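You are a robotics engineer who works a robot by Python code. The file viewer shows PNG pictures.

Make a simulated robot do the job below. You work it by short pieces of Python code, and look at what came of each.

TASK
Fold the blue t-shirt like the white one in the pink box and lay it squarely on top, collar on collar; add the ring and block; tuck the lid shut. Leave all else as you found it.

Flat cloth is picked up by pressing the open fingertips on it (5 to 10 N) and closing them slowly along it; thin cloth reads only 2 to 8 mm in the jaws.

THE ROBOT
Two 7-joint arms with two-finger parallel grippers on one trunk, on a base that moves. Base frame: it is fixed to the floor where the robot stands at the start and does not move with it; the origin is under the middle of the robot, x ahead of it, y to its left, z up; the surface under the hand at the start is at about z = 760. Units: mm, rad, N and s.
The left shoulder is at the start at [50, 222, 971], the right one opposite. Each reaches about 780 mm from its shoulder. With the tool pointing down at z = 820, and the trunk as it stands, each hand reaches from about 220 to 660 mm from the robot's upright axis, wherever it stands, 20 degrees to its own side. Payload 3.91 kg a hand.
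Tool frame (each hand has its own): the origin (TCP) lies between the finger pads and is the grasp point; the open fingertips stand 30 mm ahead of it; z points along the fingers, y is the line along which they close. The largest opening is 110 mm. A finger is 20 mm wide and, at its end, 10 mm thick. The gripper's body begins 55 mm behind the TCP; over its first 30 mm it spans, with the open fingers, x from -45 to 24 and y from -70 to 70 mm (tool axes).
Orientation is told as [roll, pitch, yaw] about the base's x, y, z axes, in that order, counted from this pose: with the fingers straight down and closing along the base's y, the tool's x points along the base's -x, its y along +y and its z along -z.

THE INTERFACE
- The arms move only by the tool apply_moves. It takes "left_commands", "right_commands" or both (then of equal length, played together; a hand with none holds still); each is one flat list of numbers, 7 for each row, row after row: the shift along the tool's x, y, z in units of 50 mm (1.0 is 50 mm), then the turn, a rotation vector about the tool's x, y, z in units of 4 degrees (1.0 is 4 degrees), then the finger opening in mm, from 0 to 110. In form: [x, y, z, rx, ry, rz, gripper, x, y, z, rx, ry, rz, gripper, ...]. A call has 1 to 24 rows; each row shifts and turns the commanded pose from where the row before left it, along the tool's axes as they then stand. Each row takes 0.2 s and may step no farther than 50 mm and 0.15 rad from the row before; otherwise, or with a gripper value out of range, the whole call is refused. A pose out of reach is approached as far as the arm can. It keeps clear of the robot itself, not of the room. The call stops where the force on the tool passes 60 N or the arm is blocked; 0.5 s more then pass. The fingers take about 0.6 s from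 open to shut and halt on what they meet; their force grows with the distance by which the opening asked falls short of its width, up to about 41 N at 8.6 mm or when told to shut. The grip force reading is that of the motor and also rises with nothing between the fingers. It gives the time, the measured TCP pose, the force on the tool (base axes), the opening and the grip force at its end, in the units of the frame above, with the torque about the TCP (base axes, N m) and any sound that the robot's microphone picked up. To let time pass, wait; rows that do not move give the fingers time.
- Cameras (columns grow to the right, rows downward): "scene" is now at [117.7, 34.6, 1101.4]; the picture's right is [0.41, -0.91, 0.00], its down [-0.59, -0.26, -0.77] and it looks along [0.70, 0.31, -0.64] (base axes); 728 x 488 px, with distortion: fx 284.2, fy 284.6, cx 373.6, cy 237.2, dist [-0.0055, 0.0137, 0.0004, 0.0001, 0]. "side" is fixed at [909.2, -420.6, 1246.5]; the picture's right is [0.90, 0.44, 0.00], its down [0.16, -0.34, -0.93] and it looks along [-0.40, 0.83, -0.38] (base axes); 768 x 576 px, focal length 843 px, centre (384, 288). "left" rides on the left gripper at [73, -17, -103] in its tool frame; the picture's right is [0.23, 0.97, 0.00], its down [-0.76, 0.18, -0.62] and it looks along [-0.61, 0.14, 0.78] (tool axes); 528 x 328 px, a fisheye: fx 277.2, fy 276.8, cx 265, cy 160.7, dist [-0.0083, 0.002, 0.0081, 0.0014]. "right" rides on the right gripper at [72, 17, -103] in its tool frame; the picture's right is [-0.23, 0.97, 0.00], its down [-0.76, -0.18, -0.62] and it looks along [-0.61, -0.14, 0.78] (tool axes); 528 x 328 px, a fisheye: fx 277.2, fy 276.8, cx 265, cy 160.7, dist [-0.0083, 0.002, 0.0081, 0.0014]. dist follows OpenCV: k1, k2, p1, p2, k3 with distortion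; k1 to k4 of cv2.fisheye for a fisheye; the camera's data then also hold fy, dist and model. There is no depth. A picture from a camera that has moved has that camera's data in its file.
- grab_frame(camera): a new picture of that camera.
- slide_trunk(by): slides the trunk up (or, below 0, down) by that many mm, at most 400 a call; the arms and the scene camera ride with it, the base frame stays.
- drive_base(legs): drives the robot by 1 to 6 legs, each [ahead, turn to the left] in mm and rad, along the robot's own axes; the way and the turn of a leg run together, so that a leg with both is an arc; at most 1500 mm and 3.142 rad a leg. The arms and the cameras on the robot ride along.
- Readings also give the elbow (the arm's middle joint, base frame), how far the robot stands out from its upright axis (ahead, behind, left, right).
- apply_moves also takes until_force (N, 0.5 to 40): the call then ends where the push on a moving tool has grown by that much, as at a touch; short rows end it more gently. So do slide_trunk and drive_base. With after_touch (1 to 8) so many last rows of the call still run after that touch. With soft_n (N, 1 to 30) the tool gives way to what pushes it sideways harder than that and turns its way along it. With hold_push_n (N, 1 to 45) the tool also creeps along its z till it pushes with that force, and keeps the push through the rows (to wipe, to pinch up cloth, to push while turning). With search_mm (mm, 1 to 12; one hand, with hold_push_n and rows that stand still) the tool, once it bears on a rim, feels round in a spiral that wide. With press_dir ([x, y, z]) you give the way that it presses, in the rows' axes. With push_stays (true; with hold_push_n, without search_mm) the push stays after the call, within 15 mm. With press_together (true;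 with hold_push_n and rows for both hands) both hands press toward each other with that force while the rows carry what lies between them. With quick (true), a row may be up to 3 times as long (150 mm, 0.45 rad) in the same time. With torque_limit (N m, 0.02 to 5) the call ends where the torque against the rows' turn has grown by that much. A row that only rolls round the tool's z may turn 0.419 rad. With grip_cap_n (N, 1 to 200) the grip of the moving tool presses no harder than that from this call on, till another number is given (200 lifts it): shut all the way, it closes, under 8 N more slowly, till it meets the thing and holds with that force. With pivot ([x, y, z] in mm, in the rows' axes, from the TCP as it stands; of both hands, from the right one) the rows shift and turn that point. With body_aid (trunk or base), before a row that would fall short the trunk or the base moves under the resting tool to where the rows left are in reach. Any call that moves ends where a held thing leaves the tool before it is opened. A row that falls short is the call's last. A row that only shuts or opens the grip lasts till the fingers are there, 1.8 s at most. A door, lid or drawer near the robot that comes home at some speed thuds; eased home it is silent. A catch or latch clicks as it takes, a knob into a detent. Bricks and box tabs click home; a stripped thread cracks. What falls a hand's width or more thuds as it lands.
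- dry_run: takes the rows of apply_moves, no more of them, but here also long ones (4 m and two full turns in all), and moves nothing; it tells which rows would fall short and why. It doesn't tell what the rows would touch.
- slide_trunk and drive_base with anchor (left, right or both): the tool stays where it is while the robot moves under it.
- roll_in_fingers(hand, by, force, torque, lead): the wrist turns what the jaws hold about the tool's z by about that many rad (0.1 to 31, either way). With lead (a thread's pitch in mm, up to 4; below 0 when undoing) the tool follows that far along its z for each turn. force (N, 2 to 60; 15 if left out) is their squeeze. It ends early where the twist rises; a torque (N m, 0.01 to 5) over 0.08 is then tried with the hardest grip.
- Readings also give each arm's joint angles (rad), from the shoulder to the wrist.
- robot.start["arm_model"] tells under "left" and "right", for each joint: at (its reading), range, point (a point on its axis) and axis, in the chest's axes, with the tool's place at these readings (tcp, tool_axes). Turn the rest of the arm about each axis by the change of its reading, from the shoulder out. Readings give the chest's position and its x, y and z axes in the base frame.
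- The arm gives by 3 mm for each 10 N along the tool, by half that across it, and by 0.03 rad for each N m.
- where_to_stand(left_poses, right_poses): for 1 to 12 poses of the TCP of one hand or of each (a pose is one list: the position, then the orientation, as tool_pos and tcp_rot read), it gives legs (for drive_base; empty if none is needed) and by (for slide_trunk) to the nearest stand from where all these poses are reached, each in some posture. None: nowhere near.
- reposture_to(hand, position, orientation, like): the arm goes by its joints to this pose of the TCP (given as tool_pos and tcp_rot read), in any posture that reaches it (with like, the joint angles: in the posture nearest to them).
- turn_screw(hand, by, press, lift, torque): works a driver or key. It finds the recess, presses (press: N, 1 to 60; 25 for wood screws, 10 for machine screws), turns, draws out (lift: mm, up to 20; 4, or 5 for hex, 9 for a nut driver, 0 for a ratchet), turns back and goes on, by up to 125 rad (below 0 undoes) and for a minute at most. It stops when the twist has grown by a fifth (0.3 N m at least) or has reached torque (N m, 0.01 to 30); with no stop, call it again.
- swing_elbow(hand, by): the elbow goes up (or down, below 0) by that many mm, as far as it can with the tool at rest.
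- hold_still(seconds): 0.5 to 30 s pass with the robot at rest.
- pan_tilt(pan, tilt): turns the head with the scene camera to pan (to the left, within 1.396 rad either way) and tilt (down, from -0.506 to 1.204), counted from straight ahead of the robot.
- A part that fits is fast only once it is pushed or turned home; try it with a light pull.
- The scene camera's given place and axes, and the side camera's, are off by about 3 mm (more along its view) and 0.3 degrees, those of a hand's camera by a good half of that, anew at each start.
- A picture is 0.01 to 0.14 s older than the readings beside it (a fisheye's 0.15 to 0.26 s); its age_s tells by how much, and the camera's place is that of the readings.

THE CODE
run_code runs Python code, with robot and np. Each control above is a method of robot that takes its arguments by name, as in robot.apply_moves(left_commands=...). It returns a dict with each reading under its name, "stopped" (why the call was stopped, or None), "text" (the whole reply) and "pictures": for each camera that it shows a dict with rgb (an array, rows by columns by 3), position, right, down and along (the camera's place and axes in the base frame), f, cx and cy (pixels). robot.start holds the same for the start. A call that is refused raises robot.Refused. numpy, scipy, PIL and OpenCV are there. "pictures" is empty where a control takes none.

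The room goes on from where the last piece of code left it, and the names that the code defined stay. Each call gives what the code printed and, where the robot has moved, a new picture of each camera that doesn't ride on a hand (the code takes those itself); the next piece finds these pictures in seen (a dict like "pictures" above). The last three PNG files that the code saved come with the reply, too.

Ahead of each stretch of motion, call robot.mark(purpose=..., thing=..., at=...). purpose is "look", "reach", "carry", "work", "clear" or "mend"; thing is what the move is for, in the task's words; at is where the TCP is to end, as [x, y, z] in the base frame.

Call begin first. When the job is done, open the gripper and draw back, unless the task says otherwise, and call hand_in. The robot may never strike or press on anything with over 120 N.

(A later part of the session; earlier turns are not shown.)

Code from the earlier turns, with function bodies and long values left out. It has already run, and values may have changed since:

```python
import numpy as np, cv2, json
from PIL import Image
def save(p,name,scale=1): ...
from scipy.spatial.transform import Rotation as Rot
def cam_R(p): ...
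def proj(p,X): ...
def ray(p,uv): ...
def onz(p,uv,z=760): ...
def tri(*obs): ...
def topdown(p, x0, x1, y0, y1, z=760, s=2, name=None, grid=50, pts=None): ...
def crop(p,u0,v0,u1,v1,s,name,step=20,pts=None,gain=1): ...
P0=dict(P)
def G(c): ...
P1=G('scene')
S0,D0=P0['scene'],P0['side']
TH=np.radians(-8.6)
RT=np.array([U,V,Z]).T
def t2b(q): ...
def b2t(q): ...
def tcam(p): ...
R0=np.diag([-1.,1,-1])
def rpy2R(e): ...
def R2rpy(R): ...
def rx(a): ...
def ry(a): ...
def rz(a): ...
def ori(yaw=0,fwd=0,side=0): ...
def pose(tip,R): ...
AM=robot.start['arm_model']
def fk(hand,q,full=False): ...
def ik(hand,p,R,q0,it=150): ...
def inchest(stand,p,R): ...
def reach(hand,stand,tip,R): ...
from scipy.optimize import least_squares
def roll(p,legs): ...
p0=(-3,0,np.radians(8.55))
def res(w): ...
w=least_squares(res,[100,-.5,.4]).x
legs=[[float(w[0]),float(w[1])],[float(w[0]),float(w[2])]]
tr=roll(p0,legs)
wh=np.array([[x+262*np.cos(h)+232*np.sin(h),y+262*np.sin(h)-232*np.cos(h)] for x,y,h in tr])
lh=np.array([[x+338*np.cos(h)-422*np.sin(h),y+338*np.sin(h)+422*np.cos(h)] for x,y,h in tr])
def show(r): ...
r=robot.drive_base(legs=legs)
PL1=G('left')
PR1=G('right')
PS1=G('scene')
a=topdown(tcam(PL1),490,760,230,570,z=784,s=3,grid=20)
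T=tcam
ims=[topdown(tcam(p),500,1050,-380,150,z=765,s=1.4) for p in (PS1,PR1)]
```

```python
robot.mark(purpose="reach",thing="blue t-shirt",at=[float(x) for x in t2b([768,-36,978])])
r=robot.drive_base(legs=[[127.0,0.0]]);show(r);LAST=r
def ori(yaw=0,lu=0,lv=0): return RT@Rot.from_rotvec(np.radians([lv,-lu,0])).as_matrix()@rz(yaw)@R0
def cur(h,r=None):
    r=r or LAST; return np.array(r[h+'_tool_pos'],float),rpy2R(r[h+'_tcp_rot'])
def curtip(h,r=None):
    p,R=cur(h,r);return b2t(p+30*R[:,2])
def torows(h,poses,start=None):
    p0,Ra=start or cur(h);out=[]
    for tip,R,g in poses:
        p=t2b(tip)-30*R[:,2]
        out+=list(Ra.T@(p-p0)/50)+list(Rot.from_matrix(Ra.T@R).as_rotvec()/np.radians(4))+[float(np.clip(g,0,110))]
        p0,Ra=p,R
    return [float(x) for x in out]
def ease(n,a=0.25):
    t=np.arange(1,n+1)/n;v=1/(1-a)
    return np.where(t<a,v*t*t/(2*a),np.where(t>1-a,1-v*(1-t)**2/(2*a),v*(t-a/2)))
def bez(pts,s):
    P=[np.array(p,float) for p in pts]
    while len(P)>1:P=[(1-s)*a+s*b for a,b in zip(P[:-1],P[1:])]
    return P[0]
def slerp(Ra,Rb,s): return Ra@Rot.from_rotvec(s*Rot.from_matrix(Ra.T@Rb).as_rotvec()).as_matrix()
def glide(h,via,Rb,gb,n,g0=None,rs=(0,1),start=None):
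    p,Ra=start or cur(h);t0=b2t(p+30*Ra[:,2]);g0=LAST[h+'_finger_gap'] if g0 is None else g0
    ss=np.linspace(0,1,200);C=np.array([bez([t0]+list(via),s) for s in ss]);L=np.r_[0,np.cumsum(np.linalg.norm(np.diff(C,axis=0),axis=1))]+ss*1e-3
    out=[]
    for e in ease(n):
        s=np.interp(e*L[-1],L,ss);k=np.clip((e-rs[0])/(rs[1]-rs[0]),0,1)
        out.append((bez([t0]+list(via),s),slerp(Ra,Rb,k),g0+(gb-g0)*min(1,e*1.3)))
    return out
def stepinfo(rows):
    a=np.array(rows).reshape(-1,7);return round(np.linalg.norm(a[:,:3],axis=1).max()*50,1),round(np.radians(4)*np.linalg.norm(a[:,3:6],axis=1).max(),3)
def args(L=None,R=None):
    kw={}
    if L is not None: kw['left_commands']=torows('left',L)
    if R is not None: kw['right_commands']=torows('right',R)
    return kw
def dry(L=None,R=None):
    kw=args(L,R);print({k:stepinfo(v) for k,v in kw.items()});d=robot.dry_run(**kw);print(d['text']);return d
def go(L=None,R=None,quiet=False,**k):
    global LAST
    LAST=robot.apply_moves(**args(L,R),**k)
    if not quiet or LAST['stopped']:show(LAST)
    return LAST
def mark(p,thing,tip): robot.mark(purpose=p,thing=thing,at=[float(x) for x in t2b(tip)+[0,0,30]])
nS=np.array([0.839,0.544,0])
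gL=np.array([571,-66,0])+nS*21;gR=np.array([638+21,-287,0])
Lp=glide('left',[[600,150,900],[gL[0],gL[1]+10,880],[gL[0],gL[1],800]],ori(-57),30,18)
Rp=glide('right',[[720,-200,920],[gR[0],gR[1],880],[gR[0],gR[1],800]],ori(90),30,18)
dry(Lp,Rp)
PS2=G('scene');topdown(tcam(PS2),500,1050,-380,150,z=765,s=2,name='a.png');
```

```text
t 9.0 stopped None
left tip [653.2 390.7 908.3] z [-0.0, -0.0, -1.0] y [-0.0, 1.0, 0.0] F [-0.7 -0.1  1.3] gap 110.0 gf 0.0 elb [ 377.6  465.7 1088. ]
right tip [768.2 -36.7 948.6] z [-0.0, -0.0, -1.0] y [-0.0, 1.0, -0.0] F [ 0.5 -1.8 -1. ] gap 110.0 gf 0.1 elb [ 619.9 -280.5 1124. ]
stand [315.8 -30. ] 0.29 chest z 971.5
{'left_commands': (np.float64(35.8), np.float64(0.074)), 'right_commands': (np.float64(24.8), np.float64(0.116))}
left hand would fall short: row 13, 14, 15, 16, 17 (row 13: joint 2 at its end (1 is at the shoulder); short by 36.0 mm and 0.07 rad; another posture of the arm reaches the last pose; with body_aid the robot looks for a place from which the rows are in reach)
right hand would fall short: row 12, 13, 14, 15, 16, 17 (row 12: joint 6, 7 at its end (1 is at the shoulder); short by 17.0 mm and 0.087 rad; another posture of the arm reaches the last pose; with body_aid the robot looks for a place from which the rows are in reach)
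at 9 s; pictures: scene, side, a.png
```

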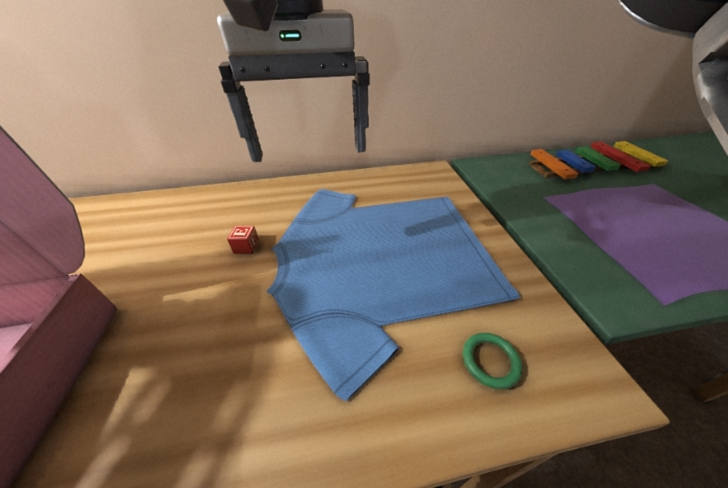

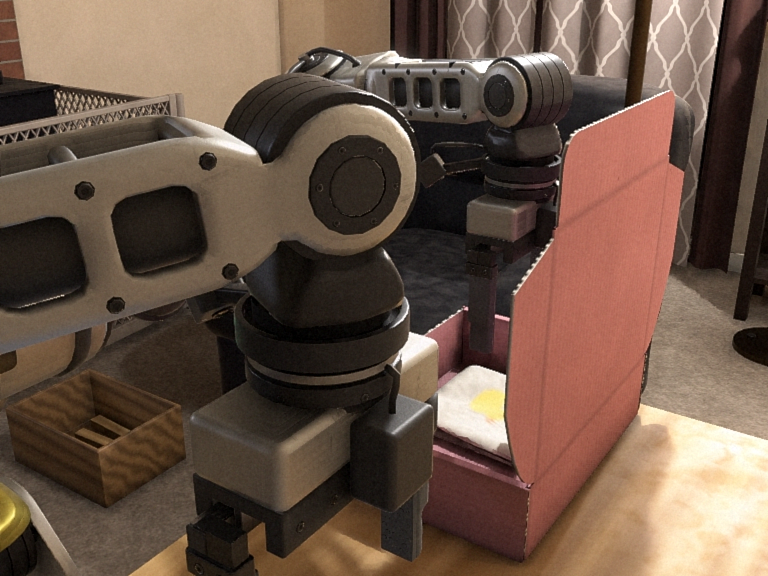

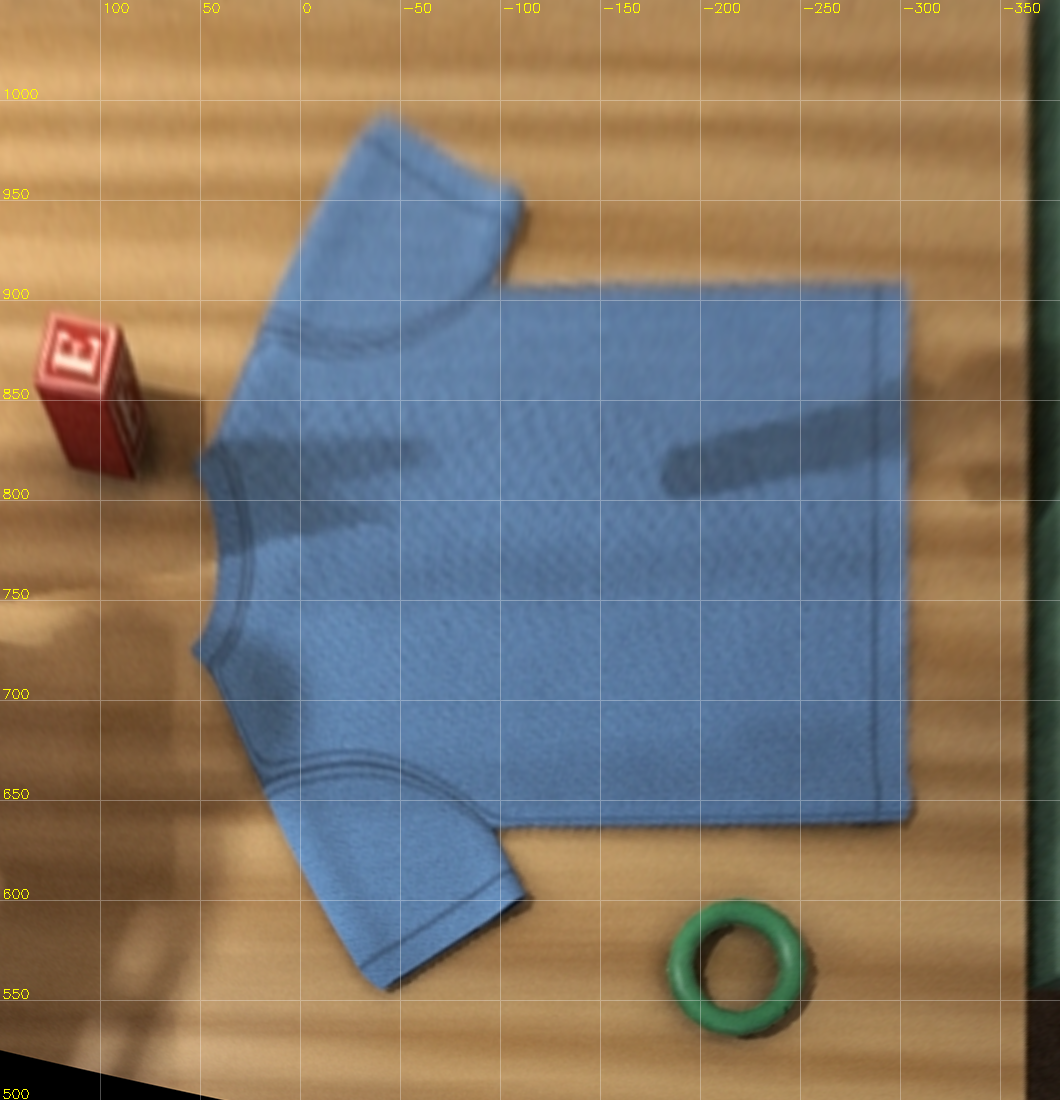

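```python
def standnow(dz=None):
    x,y,hd=LAST['robot x, y, heading'];c=b2t(LAST['chest position'])
    return (c[0],c[1],np.degrees(hd-TH),c[2]-971.5 if dz is None else dz)
def elbow(h,st,q):
    T,A,pts,axs=fk(h,q,True);C=RT@rz(st[2]);return b2t(C@pts[3]+t2b([st[0],st[1],971.5+st[3]]))
def sols(h,st,tip,R,n=60,seed=0):
    pc,Rc=inchest(st,t2b(tip)-30*R[:,2],R);rg=np.array(AM[h]['range']);rng=np.random.default_rng(seed);out=[]
    for i in range(n):
        q,e,a=ik(h,pc,Rc,rng.uniform(rg[:,0],rg[:,1]),80)
        if e<1 and a<.3: out.append((np.min(np.minimum(q-rg[:,0],rg[:,1]-q)),q))
    out.sort(key=lambda x:-x[0]);return out
def best(h,st,tip,R,n=60):
    S=sols(h,st,tip,R,n);seen_={}
    for m,q in S:
        k=(q[1]>1.571,q[5]>0,abs(q[2])>1.571 and 0)
        if k not in seen_: seen_[k]=1;print('   m%.2f'%m,np.round(q,2).tolist(),'elb',elbow(h,st,q))
    return S
st=standnow(70);print(st)
for h,n,tip,R in [('left','near start',[589,-55,765],ori(-57)),('left','near end',[799,-39,775],ori(-123)),('left','far start',[975,-62,765],ori(-25,27,-13)),('left','far end',[730,-62,775],ori(20,35,10)),
   ('right','near start +90',[659,-287,765],ori(90)),('right','near start -90',[659,-287,765],ori(-90)),('right','near end -90',[744,-285,775],ori(-90,-35)),('right','far start -90',[888,-287,765],ori(-90)),('right','far end -90',[800,-287,775],ori(-90,35)),
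   ('right','hem start',[773,-290,765],ori(0)),('right','hem end',[773,10,780],ori(0,0,-25))]:
    print(h,n);best(h,st,tip,R,40)
```

```text
(np.float64(315.098136597591), np.float64(-31.13172518068731), np.float64(0.29211197060306315), 70)
left near start
   m0.42 [1.38, 0.18, -1.62, 2.05, -1.77, 1.59, -2.27] elb [654.7 226.3 984.5]
   m0.40 [1.36, 0.18, -1.6, 2.05, 1.35, -1.61, 0.87] elb [653.2 226.3 977.7]
left near end
   m0.53 [1.51, 0.13, -1.65, 1.28, 1.54, -1.47, -1.01] elb [ 660.9  213.  1023.1]
   m0.18 [1.17, 0.07, -1.11, 1.28, -2.1, 1.83, 2.03] elb [641.4 194.7 931.9]
left far start
   m0.39 [1.45, -0.01, -1.68, 0.77, 1.36, -0.92, 0.42] elb [ 659.   170.5 1002.9]
   m0.27 [1.4, -0.01, -1.57, 0.77, -1.88, 0.96, -2.73] elb [657.4 171.  992. ]
left far end
   m0.38 [1.59, -0.01, -1.89, 1.84, 0.98, -1.63, 2.27] elb [ 661.5  170.7 1041.2]
   m0.28 [1.47, 0.02, -1.79, 1.84, -2.27, 1.73, -0.95] elb [ 660.   180.1 1006.9]
right near start +90
   m0.30 [-0.85, 2.26, 0.46, 2.21, -1.47, 0.92, 2.62] elb [ 526.2 -476.2 1158. ]
   m0.18 [-0.77, 2.39, 0.33, 2.2, 1.75, -0.78, -0.55] elb [ 534.8 -450.9 1187.8]
   m0.07 [0.52, 0.94, -0.54, 2.21, -1.98, 1.93, 2.46] elb [ 473.3 -486.8  890.3]
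   m0.06 [2.17, 1.0, -2.5, 2.2, 1.6, -1.06, -0.52] elb [ 517.4 -496.3 1124.7]
right near start -90
   m0.31 [1.38, 1.19, -1.58, 2.2, 1.41, -1.47, 2.6] elb [ 493.7 -521.6 1017.6]
   m0.31 [1.54, 1.19, -1.75, 2.21, -1.71, 1.41, -0.54] elb [ 496.9 -521.  1033.5]
   m0.22 [-0.94, 2.17, 0.59, 2.21, -1.53, 1.03, -0.52] elb [ 519.4 -492.1 1132.8]
   m0.05 [-1.1, 2.07, 0.81, 2.2, 1.55, -1.17, 2.63] elb [ 511.1 -507.4 1098.8]
right near end -90
   m0.22 [1.79, 0.5, -2.34, 1.16, -0.82, 1.63, -1.17] elb [ 631.4 -382.3 1085.3]
   m0.06 [1.8, -0.34, 2.38, 1.16, -2.44, -1.57, 1.1] elb [ 646.5 -164.9 1092.7]
right far start -90
   m0.66 [1.63, 0.57, -1.91, 1.06, 1.77, -1.33, 2.03] elb [ 628.3 -395.3 1050. ]
   m0.34 [1.77, 0.5, -2.23, 1.06, -1.11, 1.19, -1.16] elb [ 632.9 -380.  1083.2]
right far end -90
   m0.39 [0.38, 0.76, -0.4, 2.12, 0.55, -1.53, 2.22] elb [ 465.4 -452.3  843. ]
   m0.39 [0.85, 1.09, -1.05, 2.12, -2.41, 1.27, -0.56] elb [ 488.8 -508.6  948.5]
   m0.09 [-1.06, 2.21, 0.62, 2.12, -2.35, 0.8, -0.01] elb [ 539.1 -483.6 1118.5]
   m0.05 [-0.93, 2.37, 0.41, 2.12, 0.74, -0.67, -2.95] elb [ 553.8 -453.3 1158.5]
right hem start
   m0.36 [1.16, 0.91, -1.2, 1.72, 1.33, -1.64, 0.76] elb [ 551.9 -475.   969.1]
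   m0.30 [1.06, 0.88, -1.06, 1.72, -1.87, 1.71, -2.4] elb [ 549.7 -469.9  950.5]
   m0.05 [-1.0, 2.51, 0.52, 1.72, 2.04, -0.89, 0.68] elb [ 583.5 -419.3 1160.4]
   m0.05 [-1.0, 2.52, 0.51, 1.72, -1.1, 0.88, -2.47] elb [ 583.6 -418.4 1161.3]
right hem end
   m0.14 [1.47, -0.27, -1.67, 0.91, -1.77, 1.86, -1.97] elb [ 646.2 -154.5 1012.6]
   m0.13 [1.5, -0.27, -1.71, 0.91, 1.42, -1.84, 1.17] elb [ 646.5 -153.7 1018.2]
at 9 s; pictures: none, as the robot has not moved
```

```python
def world(h,st,q):
    T,A,pts,axs=fk(h,q,True);C=RT@rz(st[2]);o=t2b([st[0],st[1],971.5+st[3]])
    return b2t(C@(T+30*A[:,2])+o),RT.T@C@A,np.array([b2t(C@p+o) for p in pts])
q0=np.array(LAST['left_joint angles'])
st=standnow(70)
pc,Rc=inchest(st,t2b([589,-55,830])-30*ori(-57)[:,2],ori(-57))
q1,e,a=ik('left',pc,Rc,[1.36,0.18,-1.6,2.05,1.35,-1.61,0.87]);print(np.round(q1,2).tolist(),e)
for s in np.linspace(0,1,11):
    t,A,pts=world('left',st,q0+(q1-q0)*s);print(round(s,1),t,np.round(A[:,2],2).tolist(),'elb',pts[3],'wr',pts[5])
```

```text
[1.46, 0.17, -1.46, 2.07, 1.52, -1.71, 0.89] 0.06613119626100405
0.0 [650.8 392.5 978.8] [-0.0, 0.0, -1.0] elb [ 374.7  465.8 1157.8] wr [ 650.9  392.3 1198.8]
0.1 [644.9 389.  934.7] [-0.01, -0.13, -0.99] elb [ 369.5  482.6 1105.7] wr [ 646.9  417.8 1152.8]
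0.2 [647.9 362.8 892.5] [-0.03, -0.25, -0.97] elb [ 379.2  489.  1053.2] wr [ 654.4  418.7 1105.2]
0.3 [657.  317.4 858.7] [-0.06, -0.35, -0.93] elb [ 403.   484.8 1005.3] wr [ 671.1  395.2 1064. ]
0.4 [667.  257.9 836.9] [-0.11, -0.42, -0.9] elb [438.4 470.3 966.5] wr [ 691.9  350.1 1035.1]
0.5 [672.7 190.8 827.4] [-0.17, -0.44, -0.88] elb [481.9 445.9 940.3] wr [ 709.5  287.9 1021.3]
0.6 [670.  122.6 827.5] [-0.21, -0.42, -0.88] elb [528.7 412.9 928.6] wr [ 716.9  214.7 1021.7]
0.7 [657.4  59.7 832.3] [-0.23, -0.35, -0.91] elb [574.2 372.3 931.8] wr [ 708.8  137.3 1031.6]
0.8 [636.6   7.2 836.6] [-0.21, -0.25, -0.94] elb [613.5 325.9 948.7] wr [ 683.    62.5 1044.4]
0.9 [611.8 -31.6 836.4] [-0.13, -0.13, -0.98] elb [642.7 275.4 976.7] wr [ 641.3   -3.2 1052.5]
1.0 [589.  -54.9 830. ] [-0.0, -0.0, -1.0] elb [ 659.2  222.5 1012. ] wr [ 588.9  -55.  1050. ]
at 9 s; pictures: none, as the robot has not moved
```

```python
mark("reach","blue t-shirt",[589,-55,800])
LAST=robot.slide_trunk(by=90,anchor='both');show(LAST);print(LAST['left_joint angles'],LAST['right_joint angles'])
LAST=robot.swing_elbow(hand='left',by=-130);show(LAST);print(LAST['left_joint angles'])
Lp=glide('left',[[600,250,905],[gL[0],gL[1]+10,880],[gL[0],gL[1],800]],ori(-57),30,18)
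Rp=glide('right',[[720,-250,930],[gR[0],gR[1],880],[gR[0],gR[1],800]],ori(-90),30,18)
d=dry(Lp,Rp)
```

```text
t 11.0 stopped None
left tip [653.5 390.3 907.6] z [-0.0, -0.0, -1.0] y [-0.0, 1.0, 0.0] F [1.  0.3 0.7] gap 110.0 gf 0.1 elb [ 380.3  481.3 1127. ]
right tip [768.6 -36.6 947.7] z [-0.0, -0.0, -1.0] y [-0.0, 1.0, -0.0] F [ 0.2 -1.3  1.9] gap 110.0 gf 0.1 elb [ 637. -293. 1178.]
stand [316.3 -30. ] 0.29 chest z 1060.4
[0.089, 1.792, -0.012, 1.972, 1.806, -1.557, 0.389] [1.995, 0.199, -1.799, 1.419, -1.138, 1.506, -1.983]
t 12.2 stopped None
left tip [653.3 390.6 908.8] z [0.0, 0.0, -1.0] y [-0.0, 1.0, 0.0] F [-0.7  0.4  1.5] gap 110.0 gf 0.2 elb [ 387.3  488.4 1075. ]
right tip [768.4 -36.8 949. ] z [0.0, 0.0, -1.0] y [-0.0, 1.0, 0.0] F [-0.1 -0.7  2.1] gap 110.0 gf 0.1 elb [ 637. -293. 1179.]
stand [316.3 -30. ] 0.29 chest z 1061.1
[-0.216, 1.602, 0.426, 1.97, 1.684, -1.752, 0.422]
{'left_commands': (np.float64(35.6), np.float64(0.074)), 'right_commands': (np.float64(25.6), np.float64(0.116))}
left hand would fall short: row 12, 13, 14, 15, 16, 17 (row 12: joint 1, 2 at its end (1 is at the shoulder); short by 6.0 mm and 0.017 rad; another posture of the arm reaches the last pose; with body_aid the robot looks for a place from which the rows are in reach)
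at 12 s; pictures: scene, side
```

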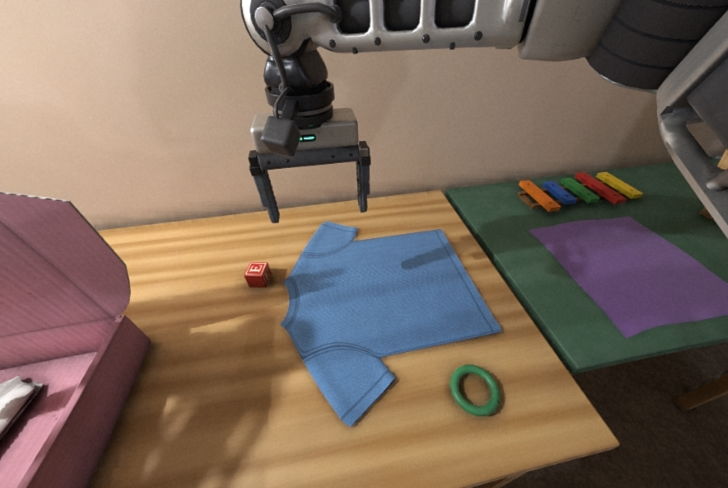

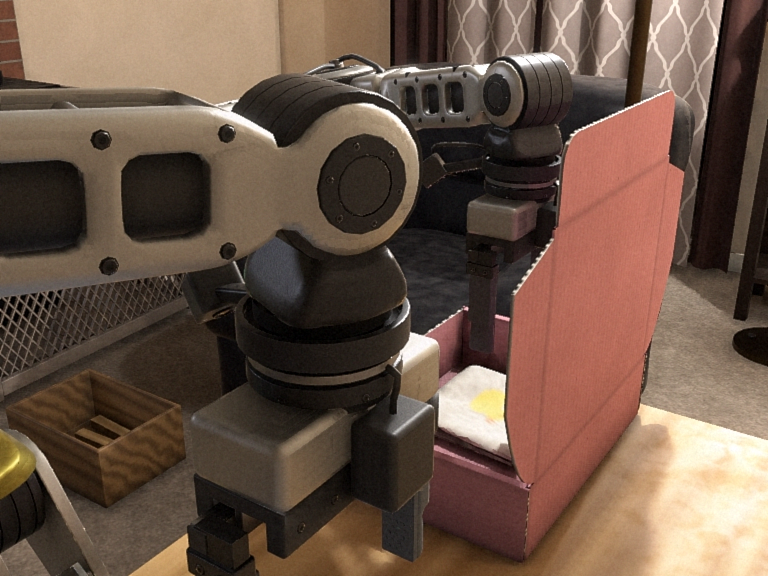

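```python
q0=np.array(LAST['left_joint angles']);st=standnow()
for tip,R,like in [([570,300,900],ori(-10),[0.6,1.2,-0.6,2.2,1.6,-1.8,0.3]),([560,240,900],ori(-20),[0.8,1.1,-0.8,2.3,1.6,-1.8,0.3]),([560,150,900],ori(-30),[1.2,0.9,-1.2,2.3,1.6,-1.8,0.3]),([600,330,900],ori(-10),[0.3,1.3,-0.3,2.2,1.6,-1.8,0.3])]:
    pc,Rc=inchest(st,t2b(tip)-30*R[:,2],R)
    q1,e,a=ik('left',pc,Rc,like);print(tip,np.round(q1,2).tolist(),round(e,1))
    for s in np.linspace(0,1,5)[1:]:
        t,A,pts=world('left',st,q0+(q1-q0)*s);print('  ',round(s,2),t,np.round(A[:,2],2).tolist(),'elb',pts[3],'wr',pts[5])
```

```text
[570, 300, 900] [0.6, 1.78, -0.41, 2.44, 1.83, -1.57, 0.58] 0.0
   0.25 [640.9 363.4 911. ] [0.01, 0.01, -1.0] elb [ 382.6  487.8 1087.5] wr [ 638.1  360.6 1131. ]
   0.5 [622.9 339.4 910.3] [0.02, 0.02, -1.0] elb [ 375.6  486.8 1099.7] wr [ 619.2  334.8 1130.3]
   0.75 [598.7 318.9 906.5] [0.01, 0.02, -1.0] elb [ 363.7  485.6 1109.6] wr [ 596.1  315.1 1126.4]
   1.0 [570. 300. 900.] [-0.0, 0.0, -1.0] elb [ 347.7  484.1 1115.5] wr [ 570.   299.9 1120. ]
[560, 240, 900] [0.89, 1.3, -0.53, 2.46, 1.79, -1.95, 0.77] 16.6
   0.25 [630.2 355.1 901.8] [-0.02, -0.05, -1.0] elb [ 383.   488.8 1052.5] wr [ 635.   366.  1121.5]
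   0.5 [612.2 313.4 899.1] [-0.04, -0.08, -1.0] elb [ 393.9  486.7 1032.5] wr [ 620.8  330.1 1118.3]
   0.75 [594.2 273.9 900.6] [-0.05, -0.07, -1.0] elb [ 415.4  482.2 1019.5] wr [ 604.3  288.3 1119.9]
   1.0 [574.5 243.6 904.5] [-0.03, -0.01, -1.0] elb [ 443.9  475.4 1017.3] wr [ 581.6  245.3 1124.4]
[560, 150, 900] [1.32, 0.9, -1.01, 2.46, 1.8, -1.93, 1.04] 17.8
   0.25 [632.6 331.7 884.4] [-0.03, -0.15, -0.99] elb [ 389.5  486.1 1023.2] wr [ 639.4  364.8 1101.8]
   0.5 [622.5 250.6 881.2] [-0.07, -0.23, -0.97] elb [431.5 472.1 986.3] wr [ 638.1  301.9 1094.6]
   0.75 [603.  180.3 893.3] [-0.09, -0.19, -0.98] elb [495.8 447.5 983.4] wr [ 623.8  220.9 1108.5]
   1.0 [575.7 146.7 904.9] [-0.03, 0.01, -1.0] elb [ 559.   413.9 1022.4] wr [ 583.3  145.  1124.7]
[600, 330, 900] [0.39, 1.82, -0.28, 2.28, 1.83, -1.51, 0.44] 0.1
   0.25 [646.3 371.3 909.2] [0.01, 0.01, -1.0] elb [ 384.   487.5 1090.2] wr [ 644.4  368.9 1129.2]
   0.5 [635.5 354.5 908. ] [0.01, 0.02, -1.0] elb [ 378.8  485.8 1105.8] wr [ 633.   350.7 1128. ]
   0.75 [619.7 341.2 904.8] [0.01, 0.01, -1.0] elb [ 368.8  483.7 1120. ] wr [ 618.   337.9 1124.8]
   1.0 [600.1 329.9 900. ] [-0.0, 0.0, -1.0] elb [ 354.4  480.9 1131.6] wr [ 600.2  329.8 1120. ]
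at 12 s; pictures: none, as the robot has not moved
```

```python
tip=[590,140,900];R=ori(-25)
pc,Rc=inchest(st,t2b(tip)-30*R[:,2],R)
q1,e,a=ik('left',pc,Rc,[1.45,0.75,-1.2,2.4,1.7,-1.8,1.0]);print(np.round(q1,2).tolist(),round(e,1))
ok=e<1
for s in np.linspace(0,1,9)[1:]:
    t,A,pts=world('left',st,q0+(q1-q0)*s);print('  ',round(s,2),t,np.round(A[:,2],2).tolist(),'elb',pts[3],'wr',pts[5]);ok&=(t[2]>865)&(pts[5][0]<665)
if ok:
    pp=pose(tip,R)
    LAST=robot.reposture_to(hand='left',position=pp[:3],orientation=pp[3:],like=[float(x) for x in q1]);show(LAST);print(LAST['left_joint angles'])
    Lp=glide('left',[[gL[0],gL[1]+10,880],[gL[0],gL[1],800]],ori(-57),30,14)
    Rp=glide('right',[[720,-250,930],[gR[0],gR[1],880],[gR[0],gR[1],800]],ori(-90),30,14)
    d=dry(Lp,Rp)
```

```text
[1.45, 0.91, -1.17, 2.44, 1.76, -1.82, 1.09] 0.0
   0.12 [642.3 366.9 893.6] [-0.01, -0.08, -1.0] elb [ 382.1  488.8 1049.1] wr [ 643.5  384.1 1112.9]
   0.25 [638.6 331.6 882.8] [-0.01, -0.15, -0.99] elb [ 390.5  486.2 1024.7] wr [ 641.3  364.7 1100.3]
   0.38 [636.9 290.2 878. ] [-0.02, -0.21, -0.98] elb [ 408.7  480.7 1004.4] wr [ 642.1  335.7 1093.2]
   0.5 [634.1 247.  879.1] [-0.04, -0.24, -0.97] elb [434.9 472.6 991.5] wr [ 642.4  299.3 1092.6]
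   0.62 [627.6 206.5 884.3] [-0.05, -0.23, -0.97] elb [466.3 461.9 988.1] wr [ 639.   258.1 1097.8]
   0.75 [617.1 173.  890.9] [-0.06, -0.19, -0.98] elb [499.8 448.9 995.9] wr [ 629.2  215.6 1106.3]
   0.88 [603.6 150.  896.4] [-0.04, -0.11, -0.99] elb [ 531.7  433.8 1014.9] wr [ 612.5  175.2 1114.8]
   1.0 [590. 140. 900.] [0.0, 0.0, -1.0] elb [ 558.7  416.9 1044.6] wr [ 589.9  139.9 1120. ]
t 15.9 stopped None
left tip [590.8 139.8 900.5] z [0.0, 0.0, -1.0] y [0.42, 0.91, 0.0] F [0.9 0.2 0.3] gap 110.0 gf 0.0 elb [ 561.2  415.6 1041. ]
right tip [768.6 -36.9 948.8] z [0.0, 0.0, -1.0] y [-0.0, 1.0, 0.0] F [-1.1 -1.1  1.5] gap 110.0 gf 0.1 elb [ 636.  -293.2 1179. ]
stand [316.5 -31. ] 0.01 chest z 1060.6
[1.431, 0.913, -1.148, 2.443, 1.756, -1.84, 1.101]
{'left_commands': (np.float64(22.3), np.float64(0.053)), 'right_commands': (np.float64(32.9), np.float64(0.15))}
every row is in reach
at 16 s; pictures: scene, side
```

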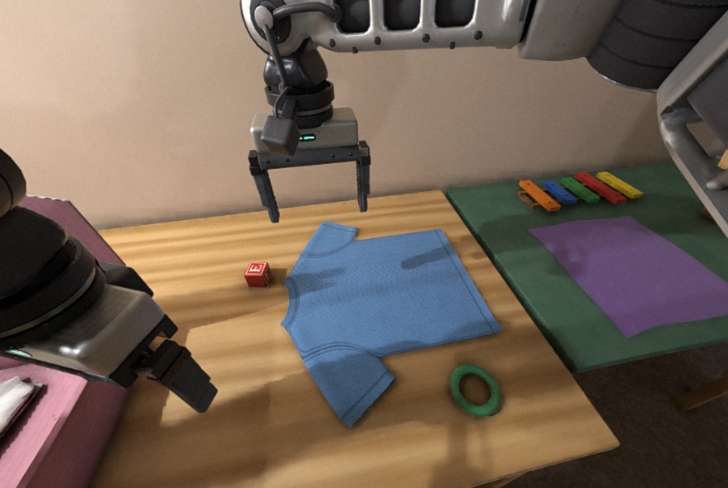

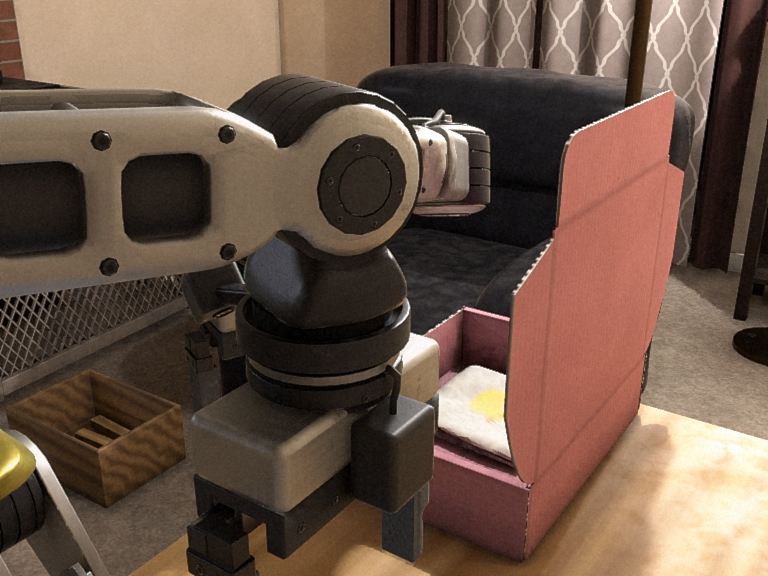

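```python
Lp=glide('left',[[gL[0],gL[1]+10,880],[gL[0],gL[1],785]],ori(-57),30,15)
Rp=glide('right',[[720,-250,930],[gR[0],gR[1],880],[gR[0],gR[1],785]],ori(-90),30,15)
go(Lp,Rp);print(LAST['left_joint angles'],LAST['right_joint angles'])
def hands(name='h.png',s=1.6,gain=1):
    global HL,HR
    HL,HR=G('left'),G('right')
    im=np.hstack([cv2.resize(p['rgb'],None,fx=s,fy=s,interpolation=cv2.INTER_CUBIC) for p in (HL,HR)])
    Image.fromarray(np.clip(im*float(gain),0,255).astype(np.uint8)).save(name)
hands()
a=topdown(tcam(HL),520,680,-140,20,z=764,s=4,grid=20,pts=[gL]);b=topdown(tcam(HR),580,740,-360,-200,z=764,s=4,grid=20,pts=[gR])
Image.fromarray(np.hstack([a,b])).save('a.png')
```

```text
t 19.4 stopped None
left tip [588.2 -54.7 785.1] z [-0.0, -0.0, -1.0] y [0.84, 0.55, -0.0] F [0.2 1.3 1.9] gap 29.8 gf 0.0 elb [655.5 226.6 999. ]
right tip [ 658.9 -286.7  785.1] z [-0.0, 0.0, -1.0] y [1.0, 0.0, -0.0] F [-3.4  0.2  1.6] gap 29.9 gf 0.0 elb [ 505.6 -514.2 1095. ]
stand [316.5 -31. ] 0.01 chest z 1061.1
[1.363, 0.187, -1.602, 2.058, 1.36, -1.602, 0.876] [1.883, 1.124, -2.145, 2.201, -1.632, 1.257, -0.527]
at 19 s; pictures: scene, side, h.png, a.png
```

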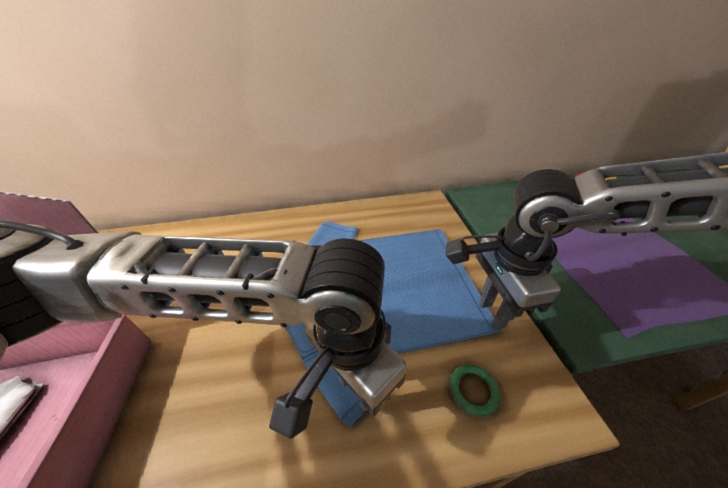

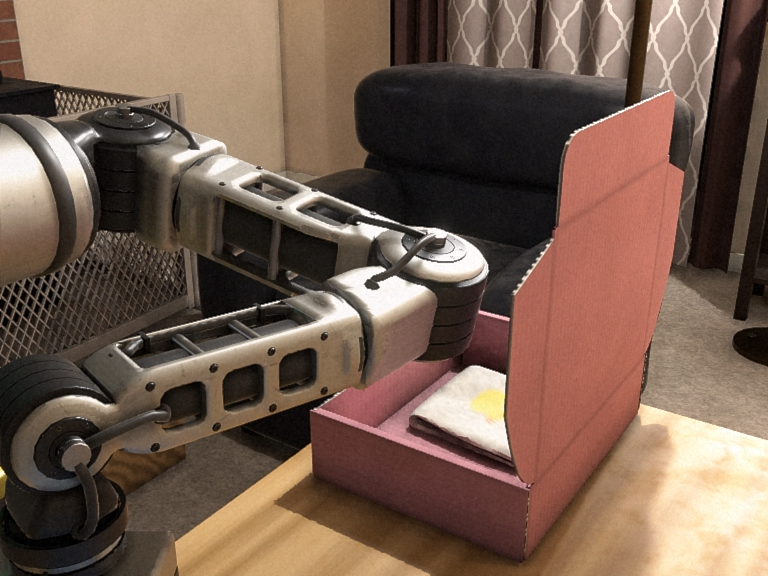

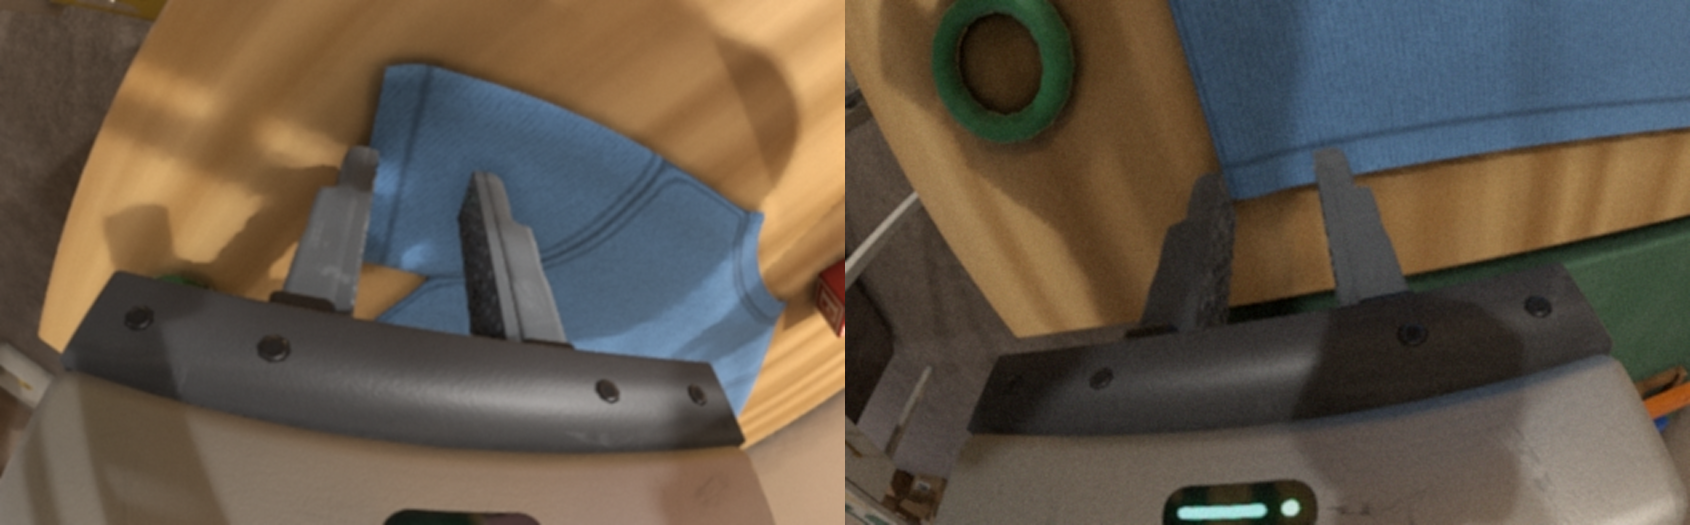

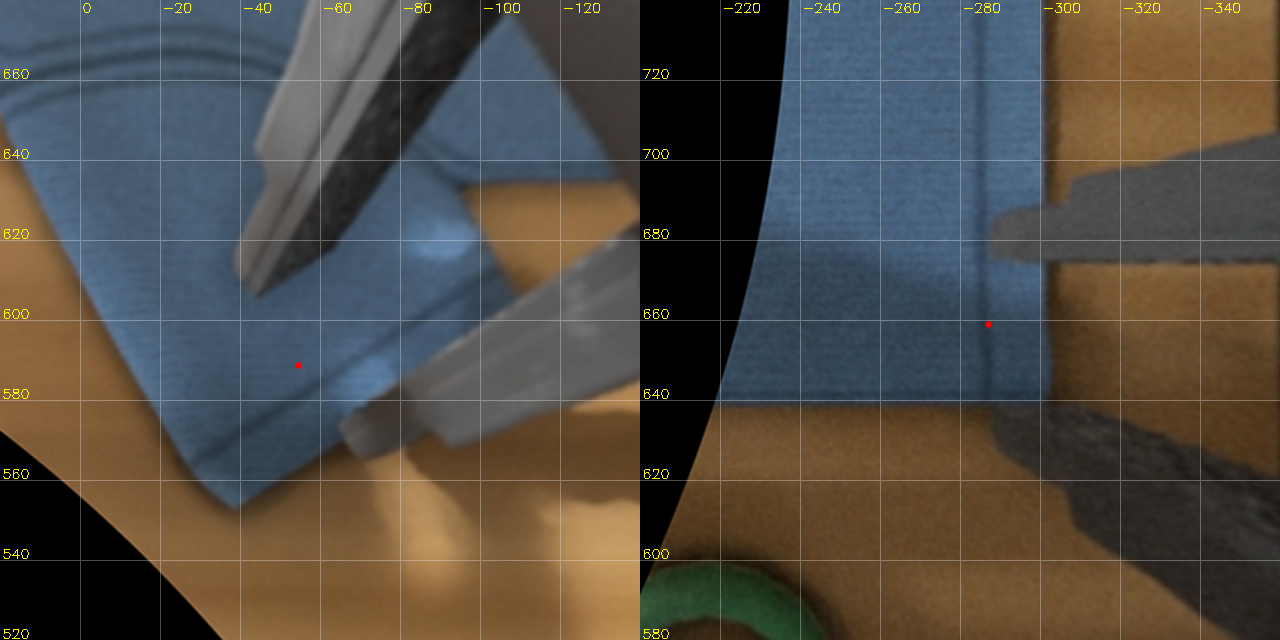

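```python
gL=gL+nS*1;gR=gR+[1,0,0]
go(glide('left',[[gL[0],gL[1],769]],ori(-57),30,3),glide('right',[[gR[0],gR[1],769]],ori(-90),30,3),quiet=True)
still=lambda g,n:[0,0,0,0,0,0,g]*n
LAST=robot.apply_moves(left_commands=still(30,5),right_commands=still(30,5),hold_push_n=7);show(LAST);print(LAST['text'])
hands()
```

```text
t 22.6 stopped None
left tip [588.1 -54.1 762.7] z [-0.0, -0.0, -1.0] y [0.84, 0.54, -0.0] F [-0.2  0.4  3.7] gap 29.9 gf 0.1 elb [652.2 228.1 988. ]
right tip [ 659.8 -287.   764.1] z [-0.0, -0.0, -1.0] y [1.0, -0.0, -0.0] F [-2.  -0.4  2.4] gap 29.9 gf 0.0 elb [ 513.2 -511.  1088. ]
stand [316.4 -31. ] 0.01 chest z 1061.2
time_s: 22.6
left_tool_pos: [573.4, -141.3, 792.7]
left_tcp_rot: [-0.002, -0.003, -1.147]
left_wrist_force: [-0.1, 0.4, 3.7]
left_mean force: [-0.22, 0.65, 1.78]
left_wrist_torque: [-0.11, -0.02, 0.13]
left_finger_gap: 29.9
left_grasp_force: 0.1
left_joint angles: [1.325, 0.192, -1.648, 2.044, 1.299, -1.569, 0.866]
left_elbow: [679.0, 128.0, 988.0]
right_tool_pos: [609.6, -382.3, 794.1]
right_tcp_rot: [-0.004, -0.005, -1.724]
right_wrist_force: [-2.0, -0.1, 2.4]
right_mean force: [-1.05, 0.19, 2.06]
right_wrist_torque: [-0.06, -0.34, 0.01]
right_finger_gap: 29.9
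right_grasp_force: 0.0
right_joint angles: [1.827, 1.1, -2.162, 2.178, -1.686, 1.215, -0.503]
right_elbow: [431.0, -582.0, 1088.0]
left joints allow a turn about the tool's z of: [3.84, -2.269]
right joints allow a turn about the tool's z of: [3.491, -2.443]
trunk travel left (down, up): [-303.0, 179.0]
robot x, y, heading: [308.2, -78.0, -0.15]
stands out: [400.0, 290.0, 320.0, 550.0]
chest position: [307.3, -78.0, 1061.2]
chest axes: [[0.9887, -0.1499, 0.0001], [0.1499, 0.9887, 0.0], [-0.0001, 0.0, 1.0]]
head pan, tilt: [-0.199, 0.721]
at 23 s; pictures: scene, side, h.png
```

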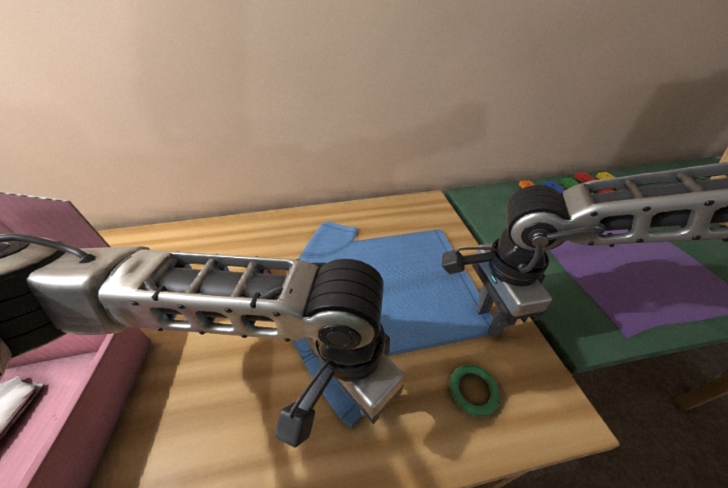

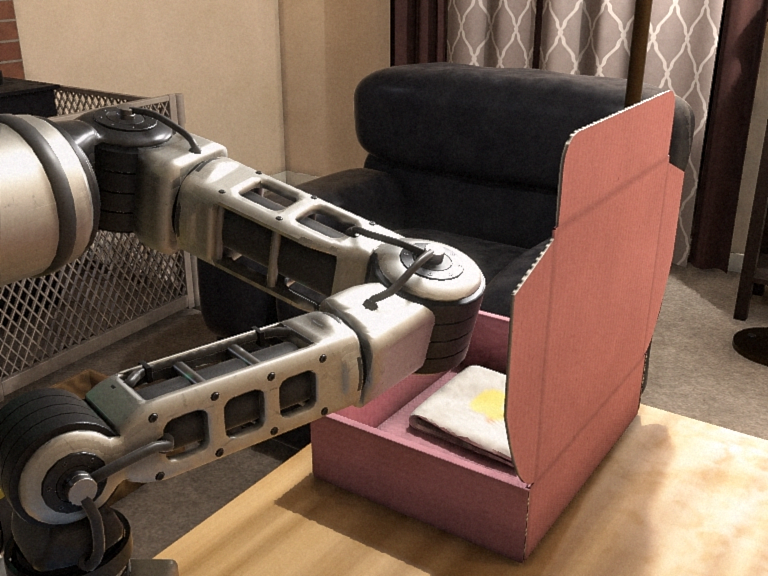

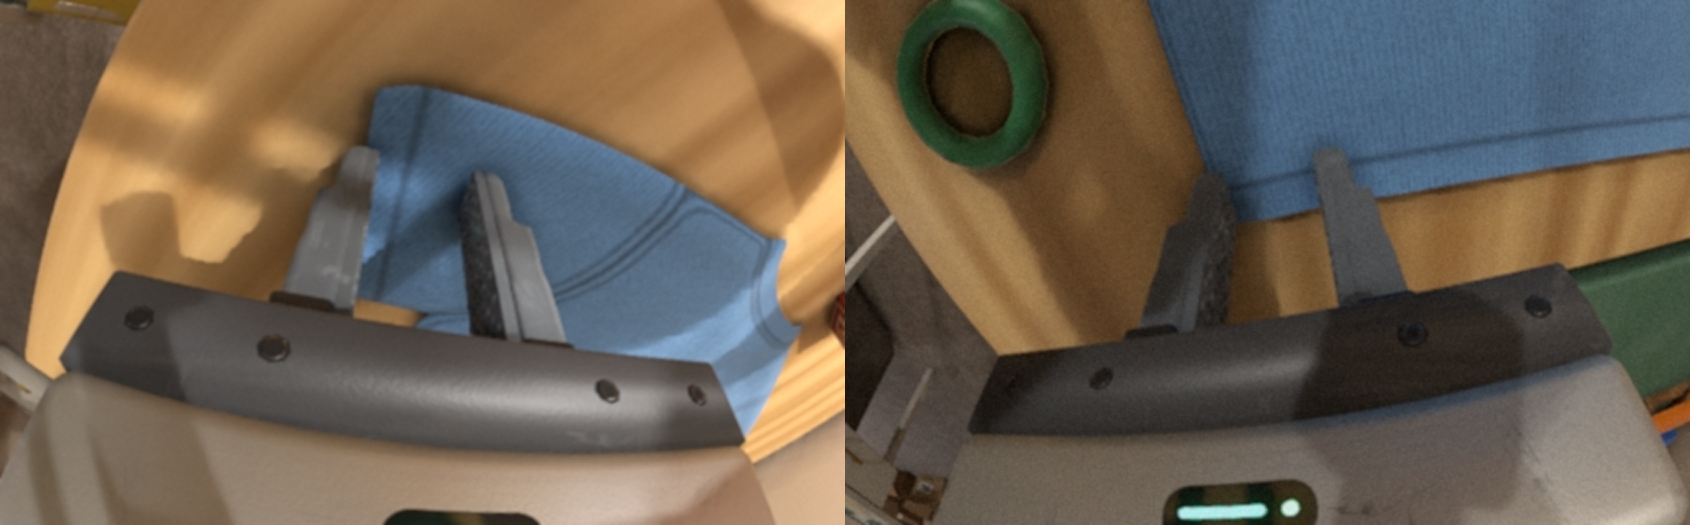

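```python
LAST=robot.apply_moves(left_commands=still(30,6),right_commands=still(30,6),hold_push_n=8);show(LAST);print(LAST['left_mean force'],LAST['right_mean force'])
```

```text
t 24.0 stopped None
left tip [588.  -54.1 762.4] z [-0.0, -0.0, -1.0] y [0.84, 0.54, -0.0] F [-1.   1.   7.5] gap 29.9 gf 0.3 elb [652.2 228.1 987. ]
right tip [ 660.  -286.9  762.1] z [-0.0, -0.01, -1.0] y [1.0, -0.0, 0.0] F [-3.1 -1.6  6.9] gap 29.8 gf 0.0 elb [ 514.2 -510.9 1087.1]
stand [316.4 -31. ] 0.01 chest z 1061.2
[-0.52, 0.98, 7.1] [-2.85, -0.86, 5.81]
at 24 s; pictures: scene, side
```

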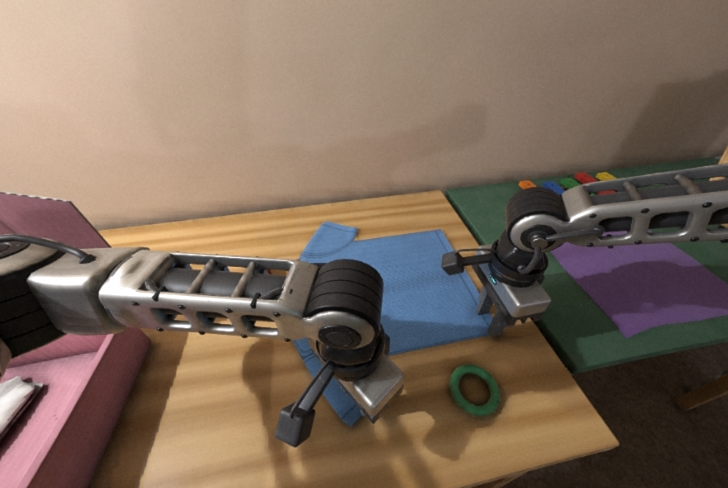

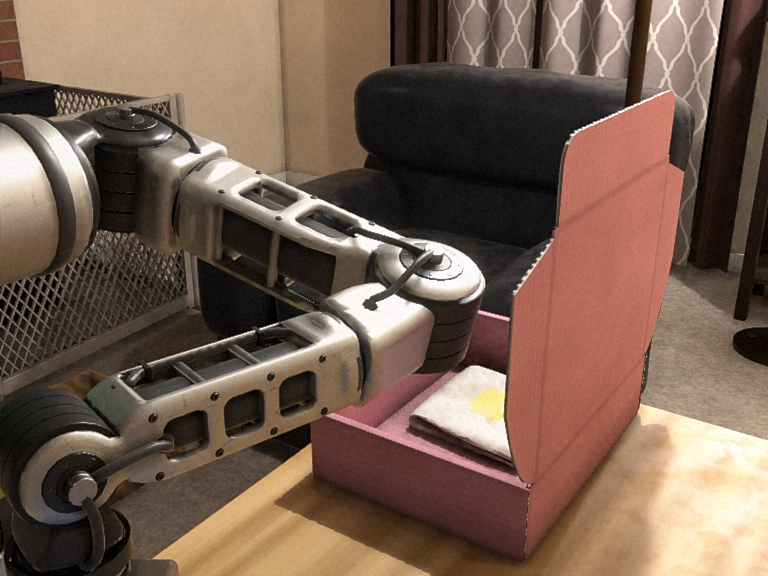

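```python
def pinchrows(g0,sy,n=7,gend=3,tail=3):
    out=[]
    for i in range(1,n+1): out+=[0,sy*(g0-gend)/2/n/50,0,0,0,0,g0*(1-i/n)]
    return out+still(0,tail)
LAST=robot.apply_moves(left_commands=pinchrows(30,1),right_commands=pinchrows(30,1),hold_push_n=7);show(LAST)
hands()
```

```text
t 26.3 stopped None
left tip [598.8 -47.9 762.3] z [-0.0, -0.0, -1.0] y [0.84, 0.54, -0.0] F [-2.9 -0.4  8.7] gap 4.6 gf 12.1 elb [652.  236.2 989. ]
right tip [ 672.6 -287.2  762.3] z [0.0, -0.01, -1.0] y [1.0, -0.0, 0.0] F [-1.1 -1.1  7. ] gap 3.2 gf 41.2 elb [ 519.7 -507.  1088. ]
stand [316.4 -31. ] 0.01 chest z 1061.2
at 26 s; pictures: scene, side, h.png
```

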